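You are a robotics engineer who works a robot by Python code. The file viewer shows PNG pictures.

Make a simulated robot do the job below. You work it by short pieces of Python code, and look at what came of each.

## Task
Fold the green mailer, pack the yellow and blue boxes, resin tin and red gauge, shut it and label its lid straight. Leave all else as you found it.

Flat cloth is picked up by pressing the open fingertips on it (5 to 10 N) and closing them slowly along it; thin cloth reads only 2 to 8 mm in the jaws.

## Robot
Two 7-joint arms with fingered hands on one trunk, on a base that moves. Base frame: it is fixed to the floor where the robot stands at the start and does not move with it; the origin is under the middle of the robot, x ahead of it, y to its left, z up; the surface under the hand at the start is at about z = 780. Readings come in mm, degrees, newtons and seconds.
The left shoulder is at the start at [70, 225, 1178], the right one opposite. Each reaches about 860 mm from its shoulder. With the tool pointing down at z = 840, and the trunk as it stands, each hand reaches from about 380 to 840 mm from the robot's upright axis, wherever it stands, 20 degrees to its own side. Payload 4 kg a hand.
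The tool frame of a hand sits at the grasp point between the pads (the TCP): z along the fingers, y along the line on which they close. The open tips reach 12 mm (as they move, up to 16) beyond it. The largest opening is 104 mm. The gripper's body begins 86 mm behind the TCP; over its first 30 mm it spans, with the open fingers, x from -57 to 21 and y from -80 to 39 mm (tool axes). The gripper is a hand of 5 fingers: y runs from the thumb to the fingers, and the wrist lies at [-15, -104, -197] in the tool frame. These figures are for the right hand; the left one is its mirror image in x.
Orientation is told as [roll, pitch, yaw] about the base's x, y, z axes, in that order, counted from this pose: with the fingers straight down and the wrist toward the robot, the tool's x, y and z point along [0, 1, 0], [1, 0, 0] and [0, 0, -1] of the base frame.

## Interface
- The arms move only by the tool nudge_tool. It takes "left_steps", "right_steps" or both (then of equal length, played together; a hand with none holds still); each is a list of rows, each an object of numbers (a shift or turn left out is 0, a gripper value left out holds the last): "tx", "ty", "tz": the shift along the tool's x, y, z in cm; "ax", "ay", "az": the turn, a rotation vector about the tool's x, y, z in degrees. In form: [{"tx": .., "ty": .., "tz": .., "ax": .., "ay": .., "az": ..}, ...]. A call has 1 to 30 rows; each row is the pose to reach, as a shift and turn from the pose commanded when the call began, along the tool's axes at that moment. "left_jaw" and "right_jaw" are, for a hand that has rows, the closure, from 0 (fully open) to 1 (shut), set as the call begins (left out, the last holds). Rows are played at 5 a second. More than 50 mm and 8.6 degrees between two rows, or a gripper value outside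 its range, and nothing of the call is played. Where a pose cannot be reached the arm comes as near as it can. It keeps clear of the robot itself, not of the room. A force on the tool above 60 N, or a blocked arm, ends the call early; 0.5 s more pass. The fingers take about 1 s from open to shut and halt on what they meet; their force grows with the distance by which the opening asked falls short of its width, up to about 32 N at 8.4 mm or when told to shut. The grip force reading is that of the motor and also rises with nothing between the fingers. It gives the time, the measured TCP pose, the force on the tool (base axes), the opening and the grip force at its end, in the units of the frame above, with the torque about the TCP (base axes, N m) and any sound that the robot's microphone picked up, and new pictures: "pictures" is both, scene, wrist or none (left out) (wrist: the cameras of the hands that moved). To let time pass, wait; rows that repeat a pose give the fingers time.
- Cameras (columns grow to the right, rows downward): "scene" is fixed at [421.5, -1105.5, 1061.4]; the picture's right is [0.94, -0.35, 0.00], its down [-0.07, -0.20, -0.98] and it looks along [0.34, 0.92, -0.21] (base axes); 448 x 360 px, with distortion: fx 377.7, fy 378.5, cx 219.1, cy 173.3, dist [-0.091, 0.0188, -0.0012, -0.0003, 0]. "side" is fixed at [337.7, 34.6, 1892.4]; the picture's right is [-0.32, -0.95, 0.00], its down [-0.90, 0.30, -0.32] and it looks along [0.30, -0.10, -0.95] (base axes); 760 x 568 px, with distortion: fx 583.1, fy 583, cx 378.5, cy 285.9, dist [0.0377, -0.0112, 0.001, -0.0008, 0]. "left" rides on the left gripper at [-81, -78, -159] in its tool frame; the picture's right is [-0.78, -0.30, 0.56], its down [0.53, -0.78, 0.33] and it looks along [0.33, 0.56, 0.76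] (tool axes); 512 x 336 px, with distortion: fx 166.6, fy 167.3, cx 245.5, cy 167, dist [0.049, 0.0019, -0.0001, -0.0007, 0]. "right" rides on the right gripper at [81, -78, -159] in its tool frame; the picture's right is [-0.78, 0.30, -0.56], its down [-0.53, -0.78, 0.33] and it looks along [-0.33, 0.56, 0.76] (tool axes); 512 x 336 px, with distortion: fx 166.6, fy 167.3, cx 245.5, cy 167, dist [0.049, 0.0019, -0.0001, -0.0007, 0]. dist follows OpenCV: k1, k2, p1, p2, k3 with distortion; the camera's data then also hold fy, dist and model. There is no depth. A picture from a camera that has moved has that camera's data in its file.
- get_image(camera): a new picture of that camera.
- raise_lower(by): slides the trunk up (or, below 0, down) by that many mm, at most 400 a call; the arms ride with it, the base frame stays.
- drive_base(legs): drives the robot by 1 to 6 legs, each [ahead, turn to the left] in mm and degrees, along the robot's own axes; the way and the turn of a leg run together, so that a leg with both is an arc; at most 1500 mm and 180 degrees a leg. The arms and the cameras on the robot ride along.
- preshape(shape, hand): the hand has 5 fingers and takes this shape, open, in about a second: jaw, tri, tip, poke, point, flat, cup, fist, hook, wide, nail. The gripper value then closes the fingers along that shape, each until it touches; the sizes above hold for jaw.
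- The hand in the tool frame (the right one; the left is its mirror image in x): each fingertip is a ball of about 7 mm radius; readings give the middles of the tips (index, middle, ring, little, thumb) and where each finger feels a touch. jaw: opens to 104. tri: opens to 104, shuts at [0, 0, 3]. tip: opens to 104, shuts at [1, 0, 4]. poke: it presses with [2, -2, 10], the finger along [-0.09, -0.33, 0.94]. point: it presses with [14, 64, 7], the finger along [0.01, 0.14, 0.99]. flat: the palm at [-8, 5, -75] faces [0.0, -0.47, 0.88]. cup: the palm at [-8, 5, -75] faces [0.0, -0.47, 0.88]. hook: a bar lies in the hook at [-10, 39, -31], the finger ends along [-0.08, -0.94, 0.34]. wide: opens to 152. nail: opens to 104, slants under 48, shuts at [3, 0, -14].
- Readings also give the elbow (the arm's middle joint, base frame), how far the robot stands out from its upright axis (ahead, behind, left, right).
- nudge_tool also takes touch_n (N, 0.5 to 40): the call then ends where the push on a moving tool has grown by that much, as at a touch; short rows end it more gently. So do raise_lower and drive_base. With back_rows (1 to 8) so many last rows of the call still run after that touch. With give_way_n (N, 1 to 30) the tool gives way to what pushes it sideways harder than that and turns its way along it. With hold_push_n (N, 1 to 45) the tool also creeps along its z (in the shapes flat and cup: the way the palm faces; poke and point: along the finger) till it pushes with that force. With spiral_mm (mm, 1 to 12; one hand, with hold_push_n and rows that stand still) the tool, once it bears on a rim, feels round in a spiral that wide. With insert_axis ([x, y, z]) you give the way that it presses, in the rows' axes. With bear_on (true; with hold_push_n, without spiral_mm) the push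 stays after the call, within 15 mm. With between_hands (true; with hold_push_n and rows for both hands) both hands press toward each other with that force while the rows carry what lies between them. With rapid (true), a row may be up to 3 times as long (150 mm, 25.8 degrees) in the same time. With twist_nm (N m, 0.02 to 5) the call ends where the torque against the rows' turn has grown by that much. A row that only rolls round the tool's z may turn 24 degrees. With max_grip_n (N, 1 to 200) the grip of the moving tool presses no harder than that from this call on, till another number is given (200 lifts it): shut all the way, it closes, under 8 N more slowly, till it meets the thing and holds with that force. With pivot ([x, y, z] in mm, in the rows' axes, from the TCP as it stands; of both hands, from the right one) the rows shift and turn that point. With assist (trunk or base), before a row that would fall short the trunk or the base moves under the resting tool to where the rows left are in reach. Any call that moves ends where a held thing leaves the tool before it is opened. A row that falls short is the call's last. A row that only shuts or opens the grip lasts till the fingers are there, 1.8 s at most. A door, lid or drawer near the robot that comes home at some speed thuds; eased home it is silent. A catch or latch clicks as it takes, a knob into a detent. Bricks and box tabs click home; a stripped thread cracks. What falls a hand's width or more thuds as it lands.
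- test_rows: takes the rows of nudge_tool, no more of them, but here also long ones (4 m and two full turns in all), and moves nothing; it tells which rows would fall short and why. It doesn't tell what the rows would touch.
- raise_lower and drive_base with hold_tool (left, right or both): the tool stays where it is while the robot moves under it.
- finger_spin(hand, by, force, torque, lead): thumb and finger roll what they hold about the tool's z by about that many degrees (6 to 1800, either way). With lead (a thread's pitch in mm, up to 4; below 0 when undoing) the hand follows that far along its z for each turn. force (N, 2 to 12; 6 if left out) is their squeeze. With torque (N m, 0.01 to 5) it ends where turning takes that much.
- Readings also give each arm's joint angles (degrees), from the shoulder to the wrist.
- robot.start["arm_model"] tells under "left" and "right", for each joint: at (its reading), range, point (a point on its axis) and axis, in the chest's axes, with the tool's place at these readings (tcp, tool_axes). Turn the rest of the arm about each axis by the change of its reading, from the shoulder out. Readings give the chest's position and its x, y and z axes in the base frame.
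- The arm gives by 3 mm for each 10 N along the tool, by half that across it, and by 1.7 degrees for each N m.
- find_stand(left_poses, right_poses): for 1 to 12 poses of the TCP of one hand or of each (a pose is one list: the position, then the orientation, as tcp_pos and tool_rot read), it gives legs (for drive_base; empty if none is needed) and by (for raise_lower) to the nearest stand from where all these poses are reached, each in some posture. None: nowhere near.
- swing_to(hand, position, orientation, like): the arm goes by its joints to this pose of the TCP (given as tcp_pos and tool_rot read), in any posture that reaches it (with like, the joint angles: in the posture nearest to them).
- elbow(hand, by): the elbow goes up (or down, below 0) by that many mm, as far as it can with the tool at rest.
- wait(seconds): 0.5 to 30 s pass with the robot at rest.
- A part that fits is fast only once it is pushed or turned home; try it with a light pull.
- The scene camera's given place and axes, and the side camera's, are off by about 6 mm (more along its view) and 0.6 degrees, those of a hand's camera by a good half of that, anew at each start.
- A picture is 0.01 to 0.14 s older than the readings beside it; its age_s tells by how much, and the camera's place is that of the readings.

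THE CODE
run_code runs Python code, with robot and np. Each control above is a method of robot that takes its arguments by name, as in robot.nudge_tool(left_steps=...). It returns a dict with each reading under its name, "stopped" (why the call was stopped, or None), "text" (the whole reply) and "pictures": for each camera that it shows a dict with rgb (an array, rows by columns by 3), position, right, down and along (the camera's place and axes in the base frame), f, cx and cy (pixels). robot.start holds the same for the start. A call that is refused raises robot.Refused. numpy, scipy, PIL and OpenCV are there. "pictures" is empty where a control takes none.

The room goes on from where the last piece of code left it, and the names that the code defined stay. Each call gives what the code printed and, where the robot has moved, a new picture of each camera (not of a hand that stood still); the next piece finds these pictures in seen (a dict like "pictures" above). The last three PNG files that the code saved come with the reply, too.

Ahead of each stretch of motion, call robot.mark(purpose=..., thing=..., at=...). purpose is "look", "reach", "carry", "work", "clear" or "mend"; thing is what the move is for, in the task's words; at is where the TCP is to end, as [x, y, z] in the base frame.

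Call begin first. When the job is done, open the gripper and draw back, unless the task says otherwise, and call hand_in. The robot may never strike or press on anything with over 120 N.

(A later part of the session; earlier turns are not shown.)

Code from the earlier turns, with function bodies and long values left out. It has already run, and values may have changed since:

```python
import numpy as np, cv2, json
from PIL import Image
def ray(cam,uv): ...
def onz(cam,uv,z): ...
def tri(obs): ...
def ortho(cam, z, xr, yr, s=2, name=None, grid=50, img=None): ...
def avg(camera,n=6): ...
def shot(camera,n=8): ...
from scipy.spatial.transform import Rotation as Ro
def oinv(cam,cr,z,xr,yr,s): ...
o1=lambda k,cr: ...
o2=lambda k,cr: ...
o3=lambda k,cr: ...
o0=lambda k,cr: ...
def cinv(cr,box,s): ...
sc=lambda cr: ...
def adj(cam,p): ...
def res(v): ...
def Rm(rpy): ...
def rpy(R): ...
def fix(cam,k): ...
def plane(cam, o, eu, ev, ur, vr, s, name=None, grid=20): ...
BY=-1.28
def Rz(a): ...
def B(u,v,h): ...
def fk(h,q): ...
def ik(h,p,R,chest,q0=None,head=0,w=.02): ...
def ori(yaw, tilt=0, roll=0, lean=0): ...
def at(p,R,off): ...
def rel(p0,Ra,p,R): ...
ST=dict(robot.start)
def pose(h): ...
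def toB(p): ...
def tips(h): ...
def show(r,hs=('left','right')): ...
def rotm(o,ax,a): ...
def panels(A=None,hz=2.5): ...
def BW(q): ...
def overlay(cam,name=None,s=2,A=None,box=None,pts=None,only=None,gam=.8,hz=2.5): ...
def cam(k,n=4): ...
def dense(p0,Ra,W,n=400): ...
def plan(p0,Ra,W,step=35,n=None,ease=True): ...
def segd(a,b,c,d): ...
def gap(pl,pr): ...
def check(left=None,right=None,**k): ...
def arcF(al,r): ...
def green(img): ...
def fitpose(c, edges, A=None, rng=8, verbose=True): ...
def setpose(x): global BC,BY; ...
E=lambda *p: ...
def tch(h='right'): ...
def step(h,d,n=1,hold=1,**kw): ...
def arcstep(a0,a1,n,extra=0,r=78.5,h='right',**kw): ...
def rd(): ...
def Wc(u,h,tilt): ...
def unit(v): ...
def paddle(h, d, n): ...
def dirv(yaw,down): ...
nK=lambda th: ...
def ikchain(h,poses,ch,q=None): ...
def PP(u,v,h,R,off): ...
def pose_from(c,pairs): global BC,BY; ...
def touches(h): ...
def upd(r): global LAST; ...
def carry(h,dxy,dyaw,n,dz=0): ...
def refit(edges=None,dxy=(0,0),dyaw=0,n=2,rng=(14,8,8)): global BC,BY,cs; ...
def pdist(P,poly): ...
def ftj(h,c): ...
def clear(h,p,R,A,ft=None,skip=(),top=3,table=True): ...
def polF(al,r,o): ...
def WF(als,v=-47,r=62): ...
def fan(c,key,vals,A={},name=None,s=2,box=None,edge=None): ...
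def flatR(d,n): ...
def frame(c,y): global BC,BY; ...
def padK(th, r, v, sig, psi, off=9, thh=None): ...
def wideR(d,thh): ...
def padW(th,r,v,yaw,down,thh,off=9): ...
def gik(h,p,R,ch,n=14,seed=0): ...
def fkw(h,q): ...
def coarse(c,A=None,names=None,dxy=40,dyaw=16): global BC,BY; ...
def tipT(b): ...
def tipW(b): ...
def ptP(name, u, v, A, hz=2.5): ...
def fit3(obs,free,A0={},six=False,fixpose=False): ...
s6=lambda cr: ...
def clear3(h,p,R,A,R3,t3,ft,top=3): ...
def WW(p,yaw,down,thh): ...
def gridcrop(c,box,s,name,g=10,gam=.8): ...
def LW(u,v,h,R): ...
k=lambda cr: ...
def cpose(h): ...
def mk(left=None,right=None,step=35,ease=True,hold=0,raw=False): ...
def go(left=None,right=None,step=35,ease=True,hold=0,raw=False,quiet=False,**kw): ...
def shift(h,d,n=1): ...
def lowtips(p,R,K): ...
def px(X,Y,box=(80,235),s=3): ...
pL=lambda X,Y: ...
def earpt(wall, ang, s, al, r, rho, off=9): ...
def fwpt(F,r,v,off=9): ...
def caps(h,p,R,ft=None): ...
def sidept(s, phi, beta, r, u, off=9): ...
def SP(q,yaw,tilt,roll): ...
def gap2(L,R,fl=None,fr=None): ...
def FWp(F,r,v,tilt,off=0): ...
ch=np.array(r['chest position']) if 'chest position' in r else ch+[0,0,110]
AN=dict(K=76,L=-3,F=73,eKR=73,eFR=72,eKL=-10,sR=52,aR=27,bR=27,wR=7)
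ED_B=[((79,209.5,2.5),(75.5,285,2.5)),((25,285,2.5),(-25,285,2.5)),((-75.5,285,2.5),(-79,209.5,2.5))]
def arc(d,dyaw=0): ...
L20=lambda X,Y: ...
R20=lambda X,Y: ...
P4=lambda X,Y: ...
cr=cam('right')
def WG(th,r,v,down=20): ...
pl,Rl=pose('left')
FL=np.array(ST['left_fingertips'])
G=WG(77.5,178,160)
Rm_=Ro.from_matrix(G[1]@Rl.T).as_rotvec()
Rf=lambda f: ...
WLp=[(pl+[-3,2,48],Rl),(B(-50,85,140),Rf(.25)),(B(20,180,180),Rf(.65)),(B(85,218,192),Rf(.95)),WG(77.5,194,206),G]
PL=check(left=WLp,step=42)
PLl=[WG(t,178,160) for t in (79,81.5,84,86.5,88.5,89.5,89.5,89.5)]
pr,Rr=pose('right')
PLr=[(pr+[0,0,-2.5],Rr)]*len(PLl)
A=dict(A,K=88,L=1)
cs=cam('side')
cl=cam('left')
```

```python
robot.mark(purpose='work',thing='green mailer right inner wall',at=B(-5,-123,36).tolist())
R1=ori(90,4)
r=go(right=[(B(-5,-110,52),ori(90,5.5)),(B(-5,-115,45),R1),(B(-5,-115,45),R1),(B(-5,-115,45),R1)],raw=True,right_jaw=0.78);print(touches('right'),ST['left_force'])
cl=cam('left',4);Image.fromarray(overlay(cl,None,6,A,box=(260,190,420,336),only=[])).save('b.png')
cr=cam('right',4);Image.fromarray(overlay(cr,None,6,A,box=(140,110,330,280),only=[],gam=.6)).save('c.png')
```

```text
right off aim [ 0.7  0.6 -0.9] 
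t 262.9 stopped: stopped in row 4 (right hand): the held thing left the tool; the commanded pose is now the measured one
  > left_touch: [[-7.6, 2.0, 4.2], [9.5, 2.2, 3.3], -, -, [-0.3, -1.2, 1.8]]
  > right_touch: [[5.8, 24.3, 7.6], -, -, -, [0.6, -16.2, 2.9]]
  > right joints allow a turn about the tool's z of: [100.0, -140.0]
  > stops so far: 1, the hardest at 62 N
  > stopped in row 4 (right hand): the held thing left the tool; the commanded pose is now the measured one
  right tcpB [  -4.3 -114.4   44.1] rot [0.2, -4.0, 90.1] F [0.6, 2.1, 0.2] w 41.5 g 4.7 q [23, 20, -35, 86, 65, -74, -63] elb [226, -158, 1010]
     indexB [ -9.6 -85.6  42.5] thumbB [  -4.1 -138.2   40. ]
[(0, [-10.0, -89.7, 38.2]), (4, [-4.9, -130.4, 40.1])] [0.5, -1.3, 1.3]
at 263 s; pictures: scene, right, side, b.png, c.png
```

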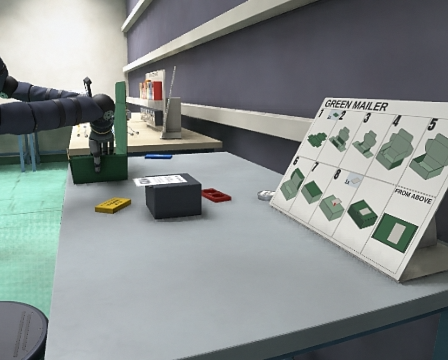

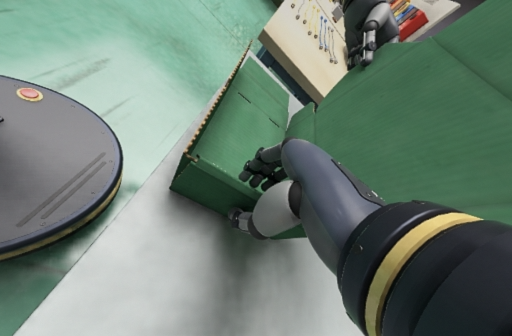

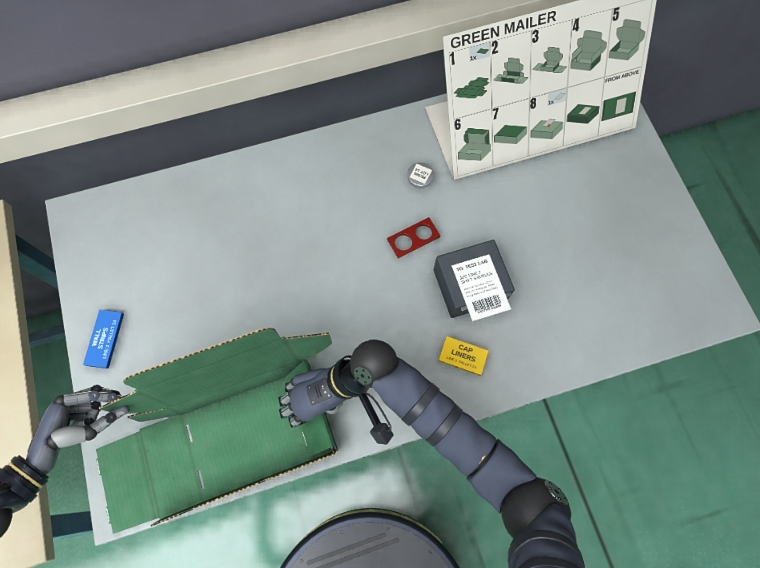

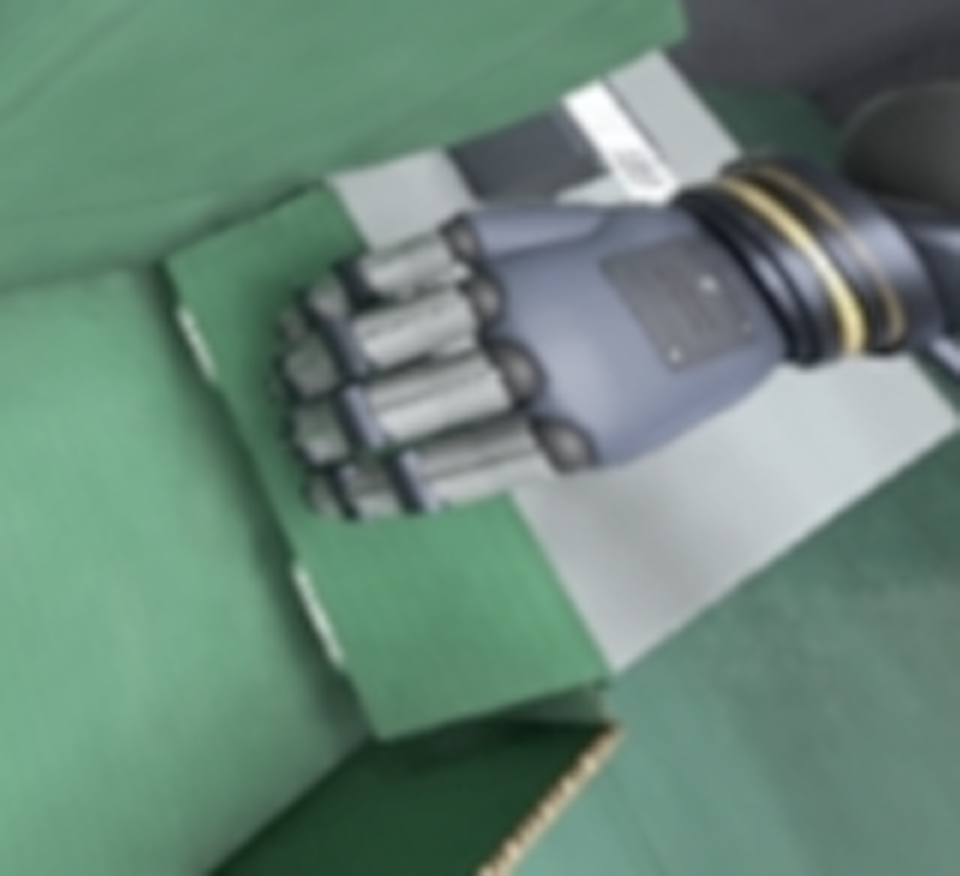

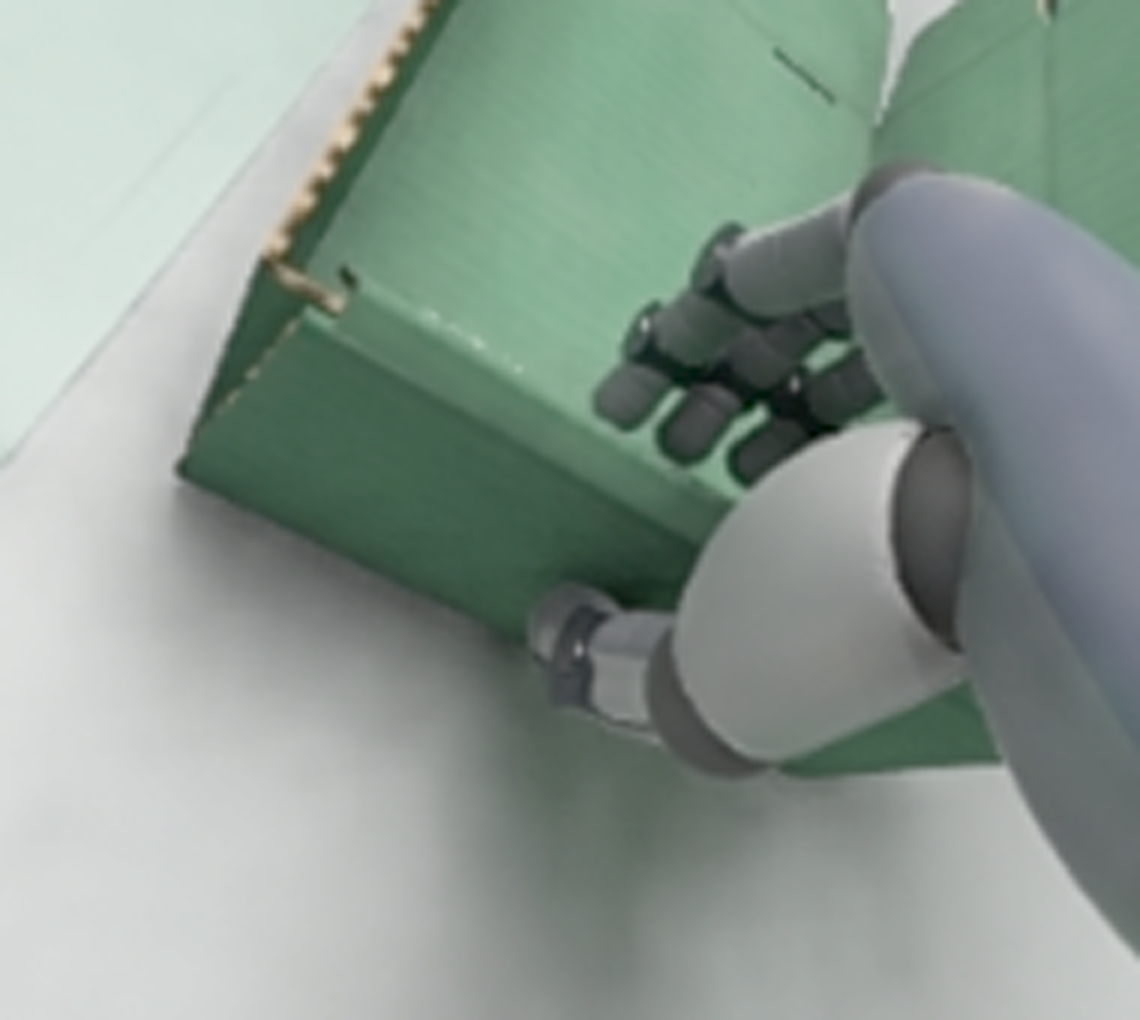

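```python
refit(ED_B,dxy=(0,-3),dyaw=0.7,n=6,rng=(8,8,8))
print(touches('right'),toB(pose('right')[0]))
R2=ori(90,0)
r=go(right=[(B(-5,-118,39),ori(90,2.5)),(B(-5,-122,33),R2),(B(-5,-123,31),R2)]+[(B(-5,-123,31),R2)]*4,raw=True,right_jaw=1);print(touches('right'),ST['left_force'])
cl=cam('left',4);Image.fromarray(overlay(cl,None,6,A,box=(260,190,420,336),only=[])).save('b.png')
cr=cam('right',4);Image.fromarray(overlay(cr,None,6,A,box=(140,110,330,280),only=[],gam=.6)).save('c.png')
```

```text
du,dv [2.49 3.35] dyaw 0.17 n 27 rms 0.24
du,dv [-0.51  0.22] dyaw -0.14 n 27 rms 0.18
du,dv [-0.02  0.  ] dyaw -0.0 n 27 rms 0.18
pose [491.2 226.7   0. ] 0.93 table edge u -97.5 -104.7
[(0, [-13.1, -90.1, 38.2]), (4, [-8.5, -130.9, 40.1])] [  -7.62062258 -114.93134319   44.1       ]
right off aim [-1.5 -1.5  6.1] CMD kept
t 266.0 stopped: None
  > left_touch: [[-8.0, 2.1, 2.5], [9.7, 2.3, 3.6], -, -, [1.7, -0.7, 2.2]]
  > right_touch: [[4.8, 8.8, 3.7], [-11.3, 7.9, 1.7], -, -, [0.5, -2.5, 0.3]]
  > right joints allow a turn about the tool's z of: [100.0, -140.0]
  > stops so far: 1, the hardest at 62 N
  right tcpB [  -6.5 -124.5   37.1] rot [-0.3, -0.2, 90.7] F [-4.1, -4.7, 10.9] w 16.4 g 27.9 q [24, 20, -37, 85, 63, -75, -62] elb [232, -157, 1009]
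     indexB [ -11.2 -111.4   34.9] thumbB [  -7.3 -131.6   37.3]
[(0, [-11.2, -115.6, 33.4]), (1, [4.9, -116.6, 35.5]), (4, [-7.0, -126.9, 36.8])] [0.2, 3.1, 0.8]
at 266 s; pictures: scene, right, side, b.png, c.png
```

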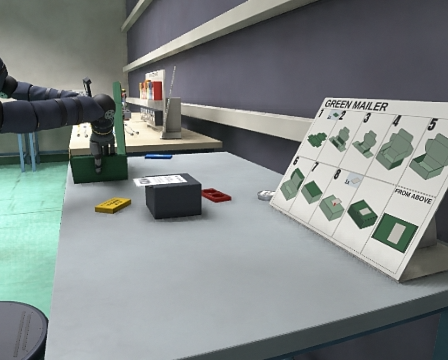

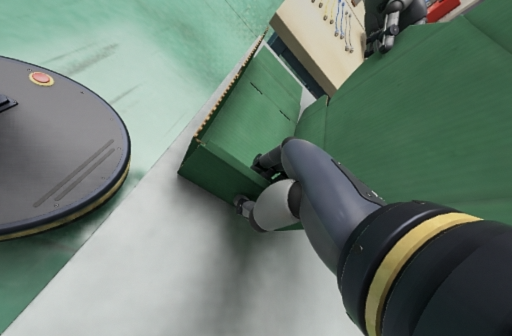

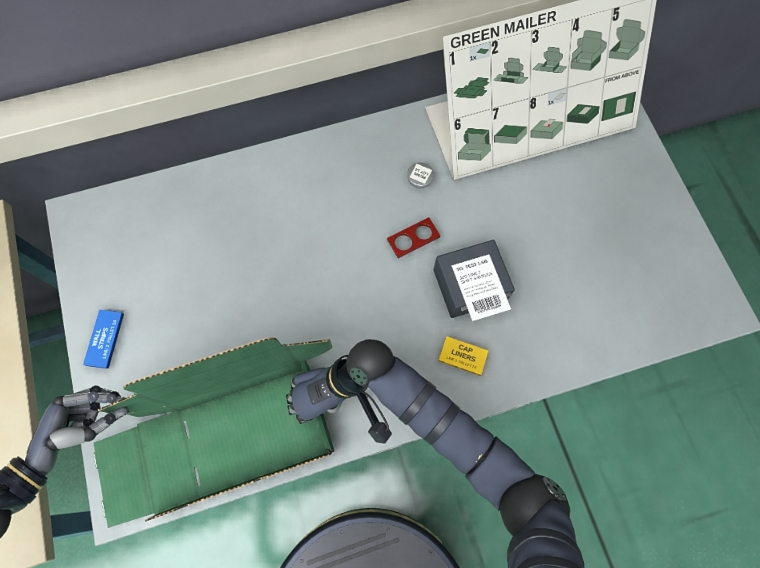

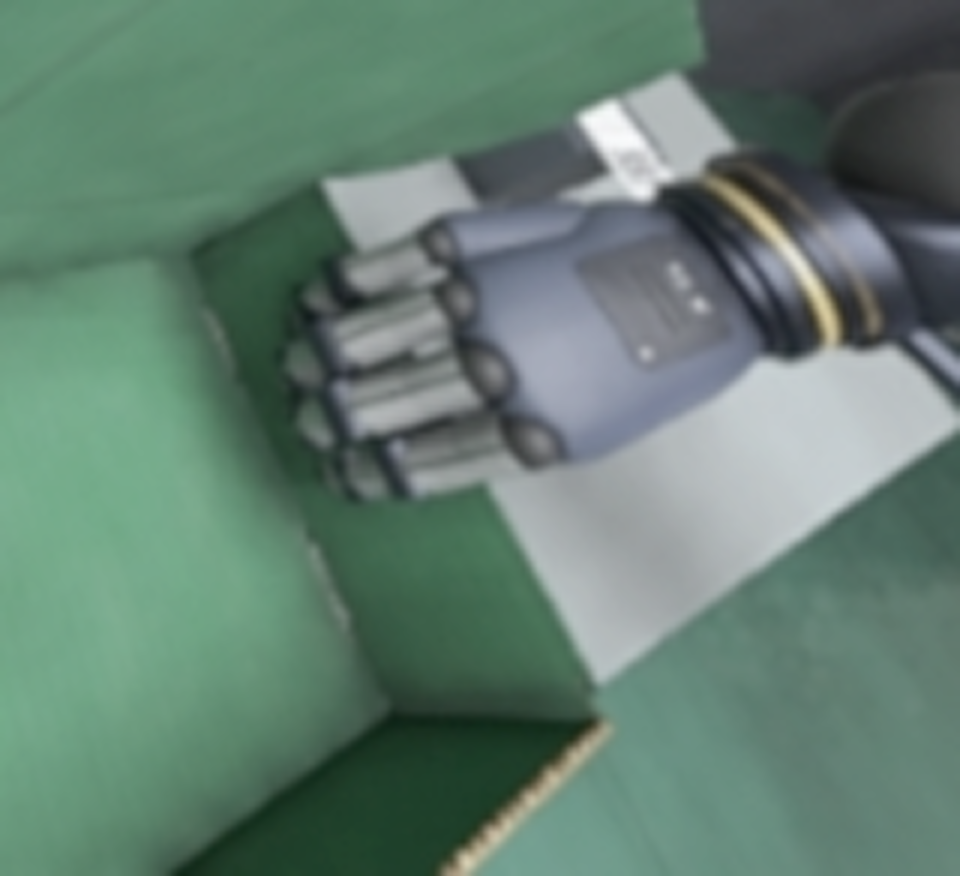

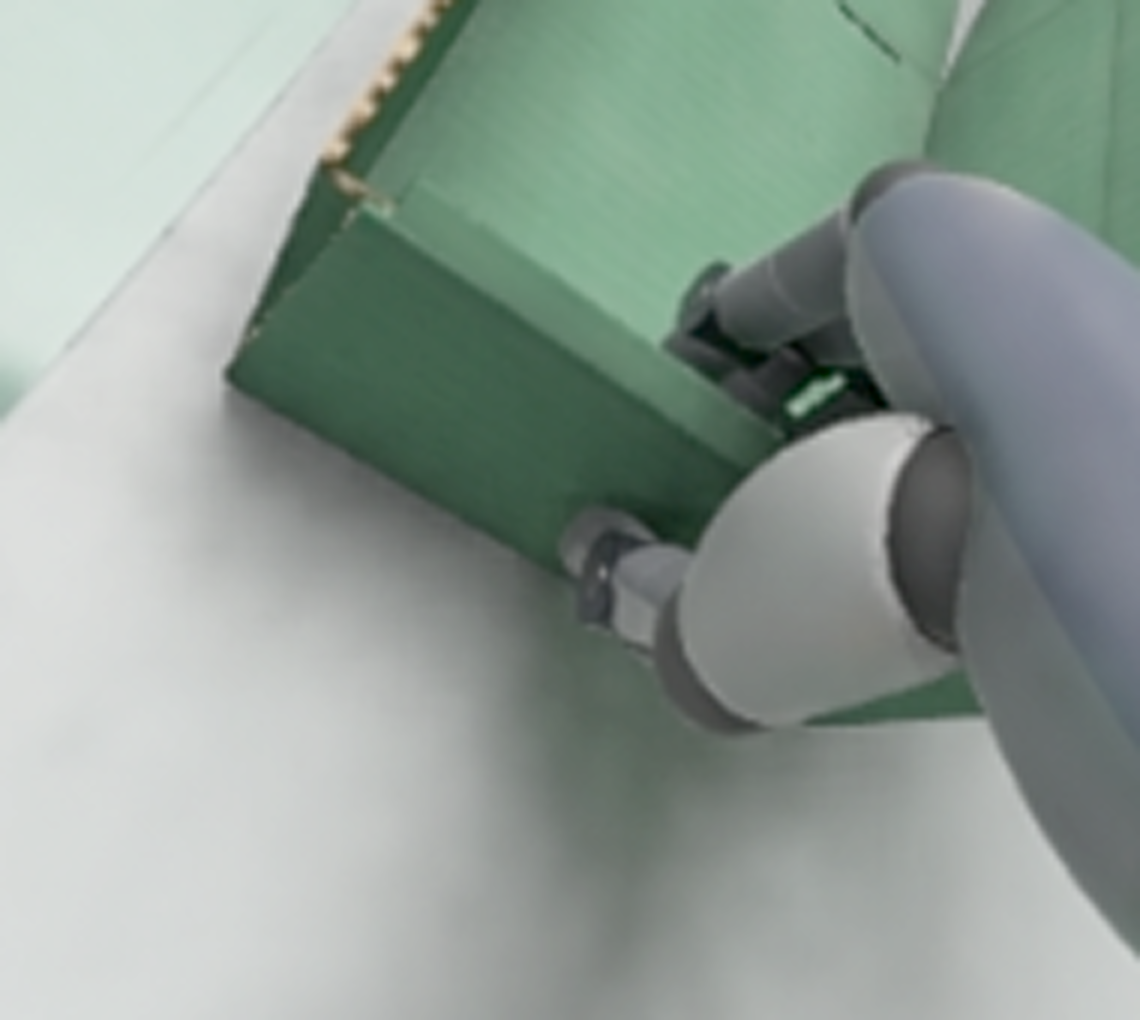

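```python
print(LAST['text'])
refit(ED_B,dxy=(0,4),dyaw=-1.5,n=8,rng=(8,8,8))
print(touches('right'),toB(pose('right')[0]),touches('left'))
A=dict(A,K=90,L=2,F=84,aR=70,bR=105)
cl=cam('left',10);cr=cam('right',6)
a=overlay(cl,None,12,A,box=(275,220,355,320),only=[]);b=overlay(cl,None,12,A,box=(275,220,355,320),only=['base','bR','K','F'])
Image.fromarray(np.hstack([a,b])).save('b.png')
Image.fromarray(overlay(cs,None,3,A,box=(80,235,460,568))).save('a.png')
for nm,a,b in (('x',None,None),): pass
```

```text
t: 266.0
left_tcp_pos: [570.3, 388.7, 961.1]
left_tool_rot: [-70.1, 0.2, 0.4]
left_force: [0.2, 3.1, 0.8]
left_mean force: [0.83, 2.48, 0.56]
left_wrist_torque: [0.0, -0.09, 0.04]
left_grip_width: 1.0
left_grasp_force: 32.1
left_shape: tri
left_fingertips: [[-8.0, 6.3, 2.5], [9.6, 7.2, 2.6], [24.4, -3.6, -66.1], [36.6, -4.7, -71.2], [1.0, -5.5, 1.5]]
left_touch: [[-8.0, 2.1, 2.5], [9.7, 2.3, 3.6], -, -, [1.7, -0.7, 2.2]]
left_joint angles: [16.4, 49.2, -29.7, 84.4, 128.2, -35.9, -7.2]
left_elbow: [169.8, 639.0, 1080.1]
right_tcp_pos: [486.7, 102.2, 817.1]
right_tool_rot: [-0.3, -0.2, 90.7]
right_force: [-4.1, -4.7, 10.9]
right_mean force: [-3.81, -3.87, 10.52]
right_wrist_torque: [0.05, 0.05, 0.04]
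right_grip_width: 16.4
right_grasp_force: 27.9
right_shape: wide
right_fingertips: [[4.8, 13.0, 2.2], [-11.5, 12.6, 1.1], [-27.8, 16.0, -1.3], [-43.5, 14.3, -11.4], [0.8, -7.2, -0.2]]
right_touch: [[4.8, 8.8, 3.7], [-11.3, 7.9, 1.7], -, -, [0.5, -2.5, 0.3]]
right_joint angles: [24.5, 20.5, -36.7, 84.9, 62.6, -74.7, -62.3]
right_elbow: [232.5, -156.9, 1009.2]
right joints allow a turn about the tool's z of: [100.0, -140.0]
trunk travel left (down, up): [-784.0, 156.0]
robot x, y, heading: [17.6, 170.1, 0.3]
stands out: [599.0, 270.0, 544.0, 407.0]
chest position: [17.1, 171.1, 1289.1]
chest axes: [[1.0, 0.0006, 0.0015], [-0.0006, 1.0, 0.0], [-0.0015, 0.0, 1.0]]
stops so far: 1, the hardest at 62 N
du,dv [ 4.16 -1.86] dyaw 0.46 n 27 rms 0.25
du,dv [ 0.73 -0.01] dyaw 0.15 n 27 rms 0.21
du,dv [-0.02  0.  ] dyaw -0.01 n 27 rms 0.2
pose [496.  228.8   0. ] 0.03 table edge u -103.0 -107.1
[(0, [-14.3, -117.9, 33.4]), (1, [1.8, -118.6, 35.5]), (4, [-9.8, -129.1, 36.8])] [  -9.3778184  -126.61834574   37.1       ] [(0, [76.5, 154.8, 187.8]), (1, [76.6, 159.8, 170.7]), (4, [73.7, 158.3, 178.8])]
at 266 s; pictures: b.png, a.png
```

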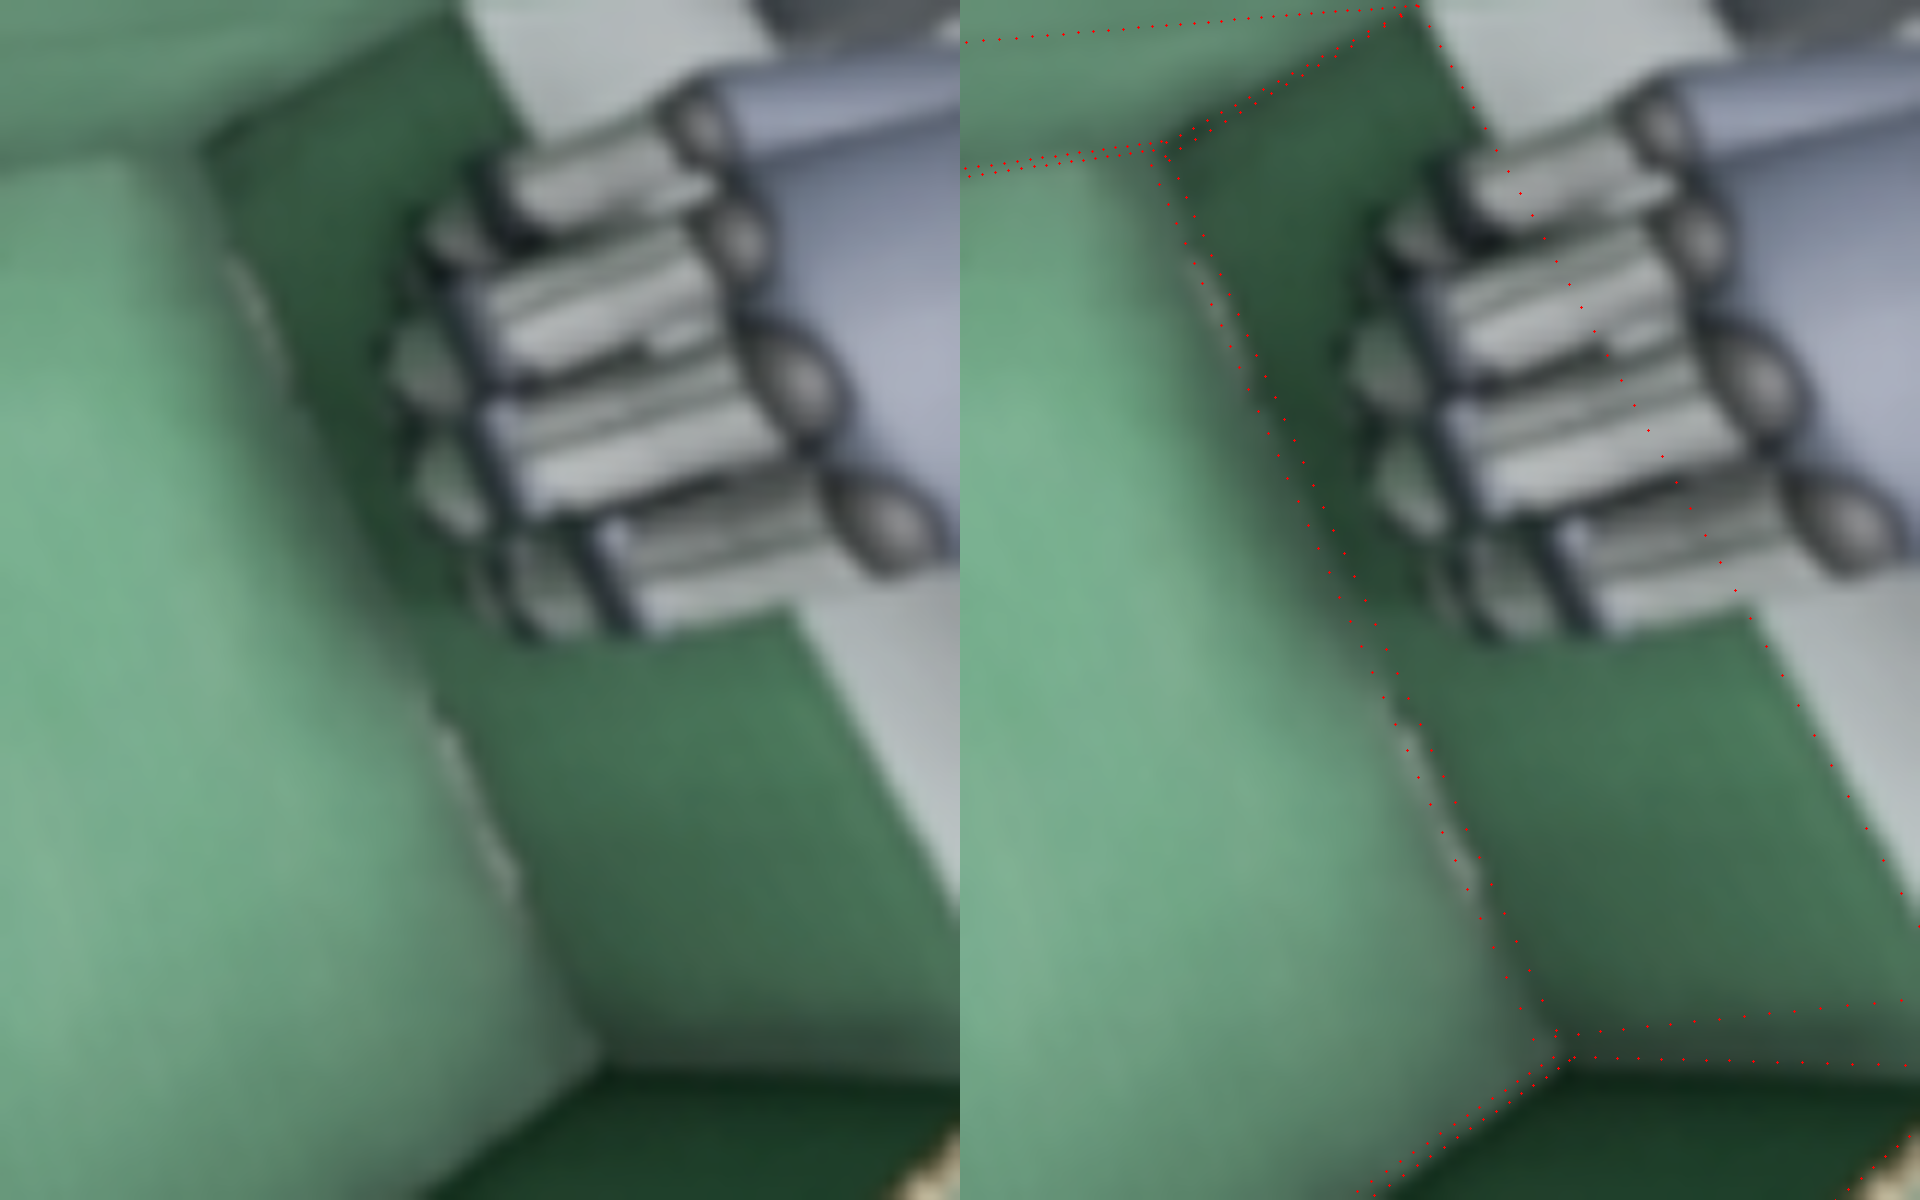

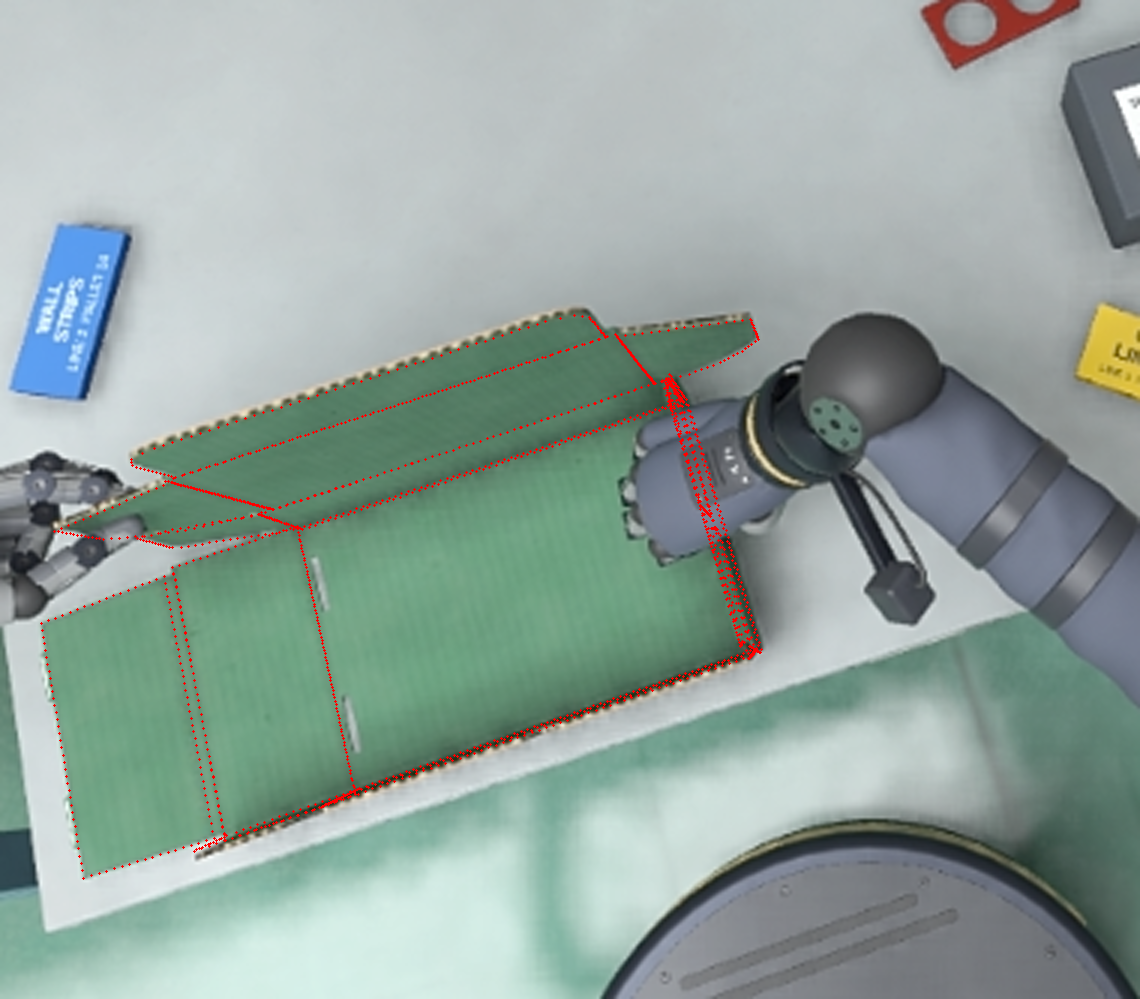

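```python
pr,Rr=cpose('right');print(toB(pr))
R2=ori(90.3,0)
PLr=[(B(-9,-126.3,h),R2) for h in (27,23,19,15,11,8,8,8,8)]
r=go(right=PLr,raw=True);print(touches('right'),ST['left_force'],ST['right_fingertips'])
cl=cam('left',10);cr=cam('right',6)
a=overlay(cl,None,12,A,box=(275,220,355,320),only=[]);Image.fromarray(a).save('b.png')
Image.fromarray(overlay(cr,None,6,A,box=(140,90,330,260),only=[],gam=.6)).save('c.png')
```

```text
[  -7.92612081 -125.14431336   31.        ]
right off aim [ 2.3 -0.  21.7] CMD kept
t 267.9 stopped: None
  > left_touch: [[-8.2, 2.5, 3.4], [9.8, 3.2, 2.3], -, -, [0.8, -1.1, 2.5]]
  > right_touch: [[8.1, 7.0, 2.1], [-11.6, 6.5, 1.0], [-26.9, 7.1, -0.8], [-41.9, 8.5, -11.7], [1.0, -2.0, 0.2]]
  > right joints allow a turn about the tool's z of: [90.0, -130.0]
  > stops so far: 1, the hardest at 62 N
  right tcpB [  -6.7 -126.3   29.7] rot [-1.0, -1.1, 90.4] F [-2.7, -7.1, 37.2] w 15.2 g 32.2 q [24, 20, -36, 83, 63, -73, -64] elb [234, -159, 1007]
     indexB [ -15.2 -114.6   27. ] thumbB [  -8.4 -132.3   29.5]
[(0, [-14.8, -119.3, 27.6]), (1, [4.9, -119.7, 29.0]), (2, [20.2, -119.1, 31.1]), (3, [35.0, -117.8, 42.3]), (4, [-7.7, -128.3, 29.4])] [2.0, 1.7, -0.3] [[8.5, 11.7, 2.8], [-11.2, 12.4, 0.3], [-27.5, 11.6, -0.4], [-41.7, 13.3, -11.6], [1.8, -6.0, 0.1]]
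at 268 s; pictures: scene, right, side, b.png, c.png
```

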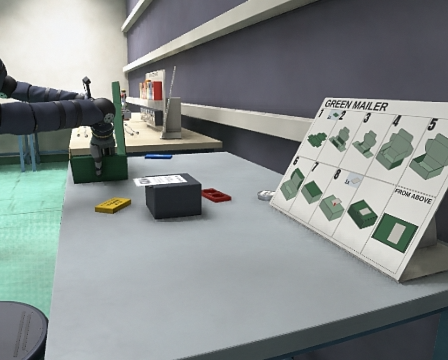

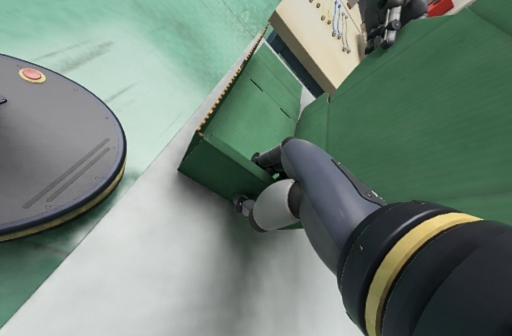

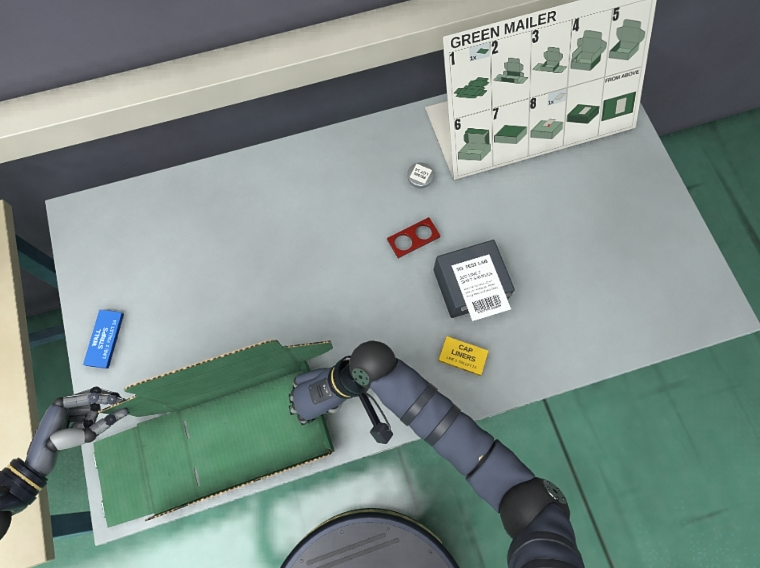

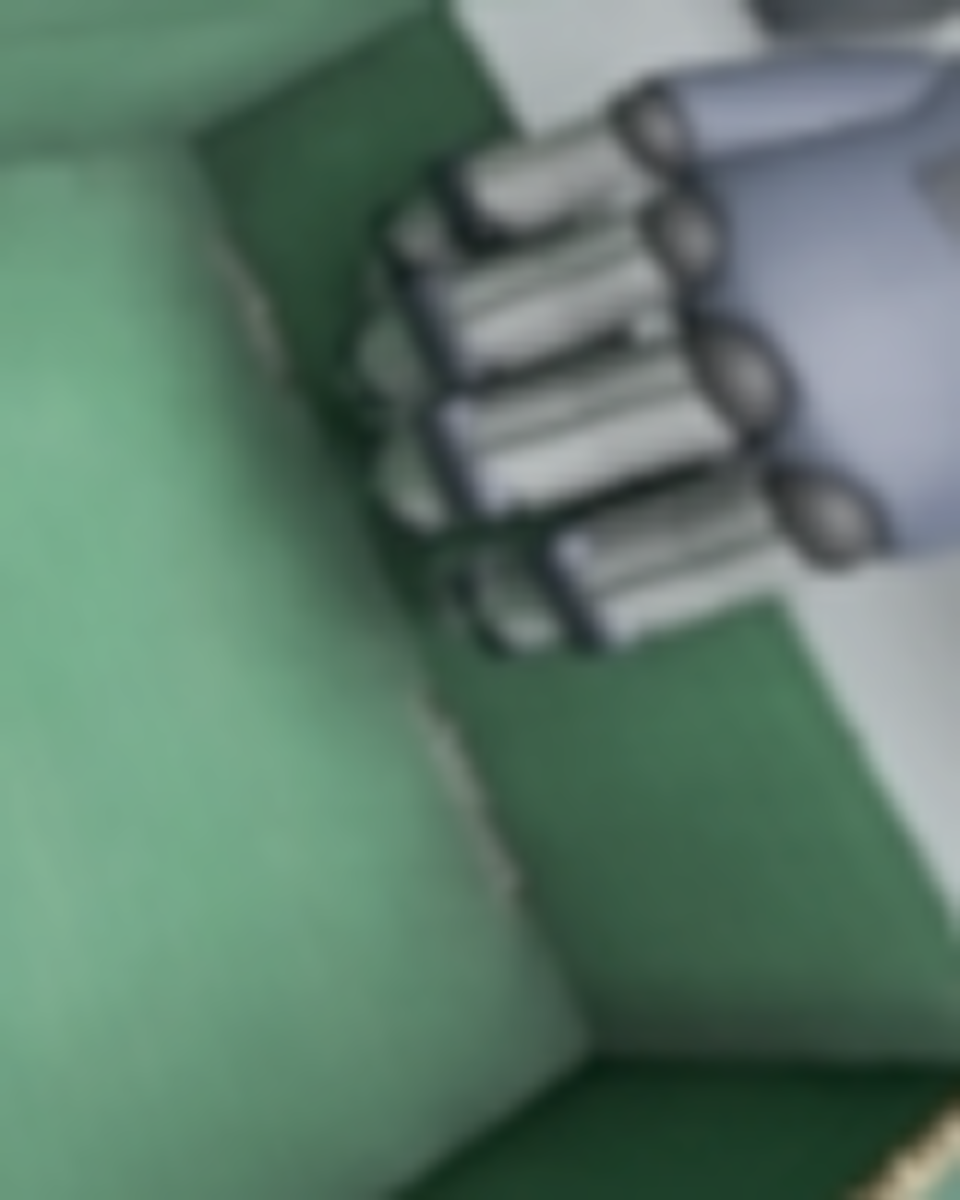

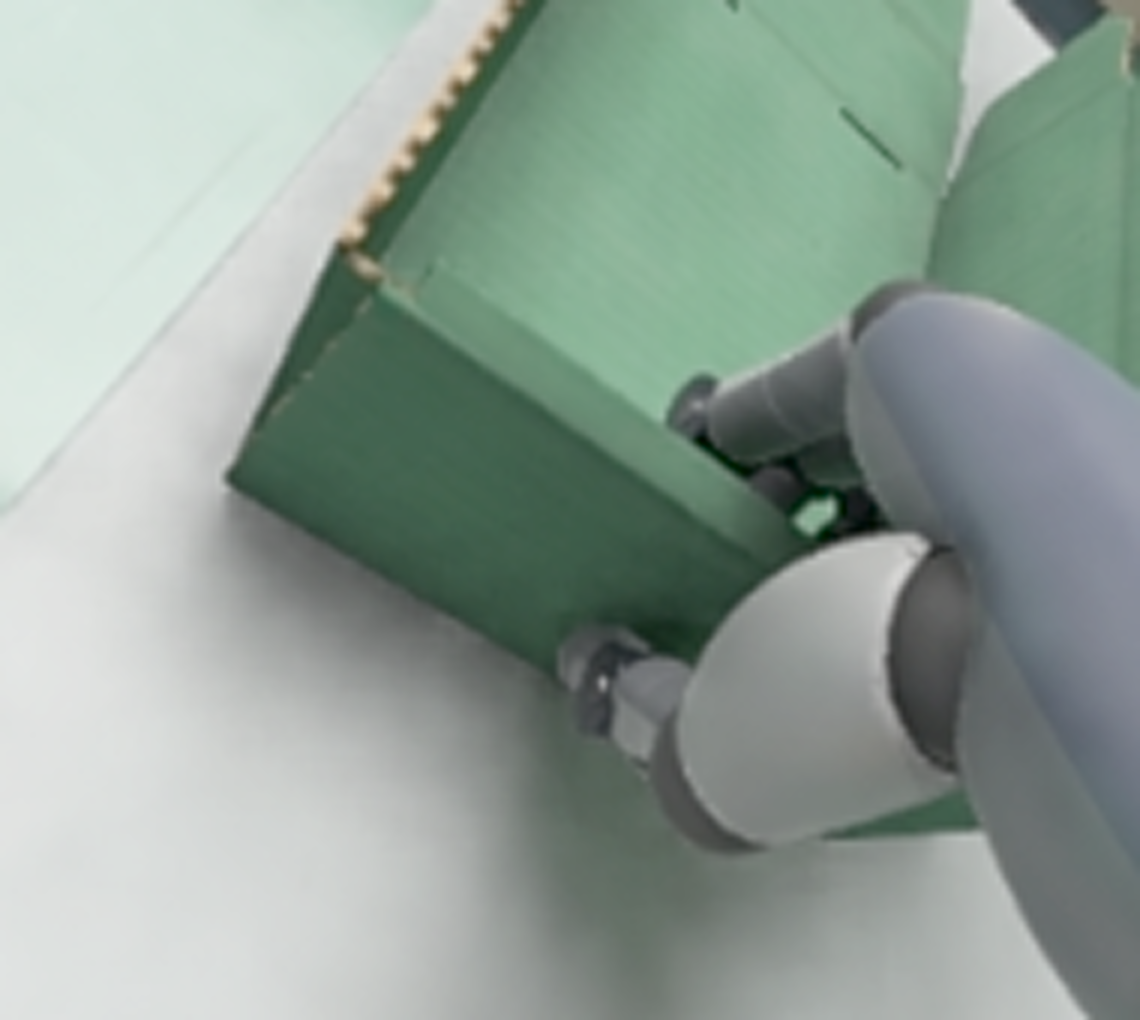

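```python
def RZ(zyaw,down,roll=0,s=1):
    # tool z along (zyaw,down); tool y level (toward +u for a left hand pointing to -v)
    z=dirv(zyaw,down);y=s*np.array([-np.sin(np.radians(zyaw)),np.cos(np.radians(zyaw)),0]);return Rz(BY)@np.array([np.cross(y,z),y,z]).T@Rz(roll)
A=dict(K=90,L=0,F=85,eKR=90,eFR=90,eKL=-5,sR=90,aR=80,bR=100,wR=7)
pl,Rl=pose('left');RP=RZ(-55,16)
FL=np.array([[-9,27,3.5],[9,27,4],[25,-5,-60],[36,-6,-64],[0.5,-27,2]])
WLp=[(pl-Rl[:,2]*45,Rl),(B(20,215,180),RZ(-82,20)),(B(-90,160,150),RZ(-66,18)),(B(-135,85,95),RP),(B(-132,48,58),RP)]
PL=check(left=WLp,step=45)
for pp,RR in PL['left']: print(toB(pp).round(0),clear('left',pp,RR,A,ft=FL,top=2),(pp+RR@np.array([15,-104,-197])).round())
for u in (-125,-120,-115,-112): print(u,clear('left',B(u,48,58),RP,A,ft=FL,top=4))
ikchain('left',list(enumerate(WLp)),ch);
```

```text
rows 10 hand gap (151.6, 'f0b', 'f0a')
every row is in reach
left fingertips at the last pose, as now bent (base frame): [[373.0, 275.0, 845.0], [371.0, 280.0, 828.0], [322.0, 331.0, 833.0], [316.0, 337.0, 822.0], [362.0, 272.0, 837.0]]
[ 74. 180. 189.] [(10.2, 'f1b', 'wL'), (10.3, 'f0b', 'wL')] [ 464.  598. 1022.]
[ 59. 210. 191.] [(13.5, 'f0b', 'wL'), (18.9, 'f1b', 'wL')] [ 440.  622. 1025.]
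[ 17. 215. 179.] [(37.2, 'f0b', 'wL'), (41.6, 'f1b', 'wL')] [ 383.  617. 1012.]
[-24. 204. 170.] [(70.4, 'f0b', 'wL'), (73.0, 'f1b', 'wL')] [ 326.  594. 1001.]
[-61. 183. 161.] [(76.1, 'f3a', 'eFL'), (77.3, 'thumb', 'eFL')] [274. 559. 990.]
[-93. 157. 148.] [(48.3, 'f3a', 'eFL'), (50.3, 'f3b', 'eFL')] [228. 517. 974.]
[-118.  127.  128.] [(34.3, 'f2a', 'eFL'), (34.5, 'f1b', 'F')] [193. 474. 951.]
[-134.   95.  103.] [(18.4, 'f1b', 'F'), (20.9, 'f1b', 'eFL')] [169. 427. 924.]
[-134.   63.   74.] [(9.5, 'f1a', 'F'), (9.5, 'f1a', 'eFL')] [165. 390. 894.]
[-132.   48.   58.] [(8.0, 'f0a', 'F'), (8.5, 'f1a', 'F')] [168. 376. 878.]
-125 [(1.0, 'f0a', 'F'), (1.6, 'f1a', 'F'), (3.0, 'f0b', 'F'), (3.6, 'f1b', 'F')]
-120 [(-4.0, 'f0a', 'F'), (-3.4, 'f1a', 'F'), (-2.0, 'f0b', 'F'), (-1.4, 'f1b', 'F')]
-115 [(-9.0, 'f0a', 'F'), (-8.4, 'f1a', 'F'), (-7.0, 'f0b', 'F'), (-6.4, 'f1b', 'F')]
-112 [(-11.2, 'f1a', 'F'), (-10.6, 'f0a', 'F'), (-9.2, 'f0b', 'F'), (-9.2, 'f1b', 'F')]
0 [ 15.  53. -26.  83. 132. -41.  -9.] 0.0 elbow [ 161.  654. 1093.] wrist [ 464.  621. 1029.]
1 [ -6.  56. -14.  96. 135. -30. -12.] 0.0 elbow [  91.  668. 1098.] wrist [ 386.  618. 1013.]
2 [-38.  40.  -1. 118. 129.  -8. -21.] 0.0 elbow [ -49.  610. 1076.] wrist [232. 522. 977.]
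3 [-43.   7.  -2. 115. 123. -13. -42.] 0.0 elbow [-121.  438. 1036.] wrist [164. 412. 915.]
4 [-40.  -2.  -2. 106. 123. -18. -50.] 0.0 elbow [-108.  385. 1022.] wrist [167. 375. 878.]
at 268 s; pictures: scene, side
```

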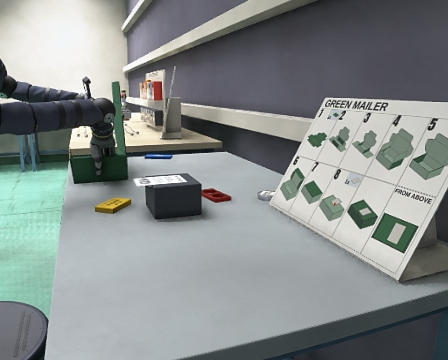

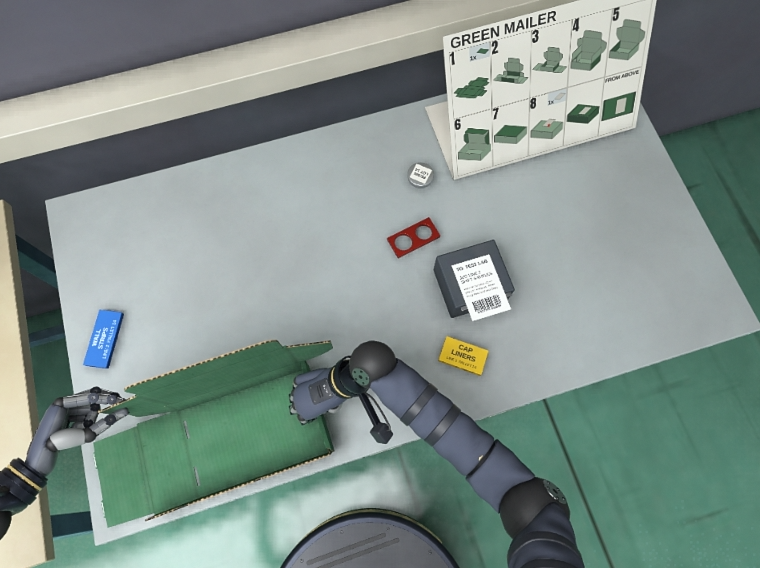

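```python
robot.mark(purpose='reach',thing='green mailer front wall',at=B(-122,48,58).tolist())
r=upd(robot.nudge_tool(left_steps=[{}],left_jaw=0.5));show(r,('left',))
WLp=[(pl-Rl[:,2]*48+Rl[:,1]*6,Rl),(B(20,220,180),RZ(-82,20)),(B(-92,160,152),RZ(-66,18)),(B(-140,85,98),RP),(B(-136,45,56),RP)]
r=go(left=WLp,step=45)
robot.mark(purpose='work',thing='green mailer front wall',at=B(-118,45,56).tolist())
r=go(left=[(B(u,45,56),RP) for u in np.arange(-132,-109,3)],raw=True,touch_n=9);print(touches('left'),ST['right_force'],toB(pose('right')[0]))
cr=cam('right',6);Image.fromarray(overlay(cr,None,6,A,box=(140,90,330,260),only=[],gam=.6)).save('c.png')
```

```text
t 270.4 stopped: None
  > right_touch: [[7.7, 6.6, 1.6], [-11.2, 7.6, 0.7], [-26.5, 7.2, -1.7], [-41.8, 8.4, -11.8], [2.9, -1.9, -0.1]]
  > left joints allow a turn about the tool's z of: [80.0, -160.0]
  > stops so far: 1, the hardest at 62 N
  left tcpB [ 74.6 159.8 180.1] rot [-70.2, 0.2, 0.4] F [1.0, 0.0, -0.3] w 51.8 g 0.0 q [17, 49, -30, 83, 128, -36, -7] elb [172, 637, 1078]
     indexB [107.1 153.2 186.8] thumbB [ 40.6 158.3 179.7]
left off aim [1.4 1.1 0.5] 
t 273.5 stopped: None
  > right_touch: [[8.7, 6.7, 2.3], [-10.6, 6.4, 0.7], [-27.9, 7.2, -0.6], [-42.7, 7.8, -11.9], [1.4, -2.1, -0.1]]
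  > left joints allow a turn about the tool's z of: [10.0, -50.0]
  > stops so far: 1, the hardest at 62 N
  left tcpB [-134.6   46.    56.5] rot [-74.0, 0.0, 34.9] F [-0.6, -0.5, -0.1] w 51.8 g 0.0 q [-40, -1, -3, 105, 125, -18, -52] elb [-106, 388, 1023]
     indexB [-104.3   59.4   63.7] thumbB [-161.7   25.5   56.1]
left off aim [-2.8 -0.1 -0.2] CMD kept
t 275.6 stopped: None
  > left_touch: [[-13.3, 35.7, 11.4], [7.7, 53.0, -3.0], -, -, -]
  > right_touch: [[10.1, 9.4, 3.7], [-9.7, 7.2, 1.5], [-27.5, 5.8, -1.3], -, [1.7, -0.5, -1.0]]
  > left joints allow a turn about the tool's z of: [160.0, -50.0]
  > stops so far: 1, the hardest at 62 N
  left tcpB [-113.8   44.9   55.8] rot [-73.9, -0.1, 35.3] F [-3.3, 2.3, -0.5] w 52.2 g 0.0 q [-36, 0, -4, 104, 124, -15, -51] elb [-90, 394, 1012]
     indexB [-83.2  58.9  63.8] thumbB [-140.8   24.2   55.4]
[(0, [-76.2, 53.6, 65.5]), (1, [-73.4, 79.6, 49.3])] [1.8, -1.2, 33.2] [  -4.77634817 -123.92085214   28.6       ]
at 276 s; pictures: scene, left, side, c.png
```

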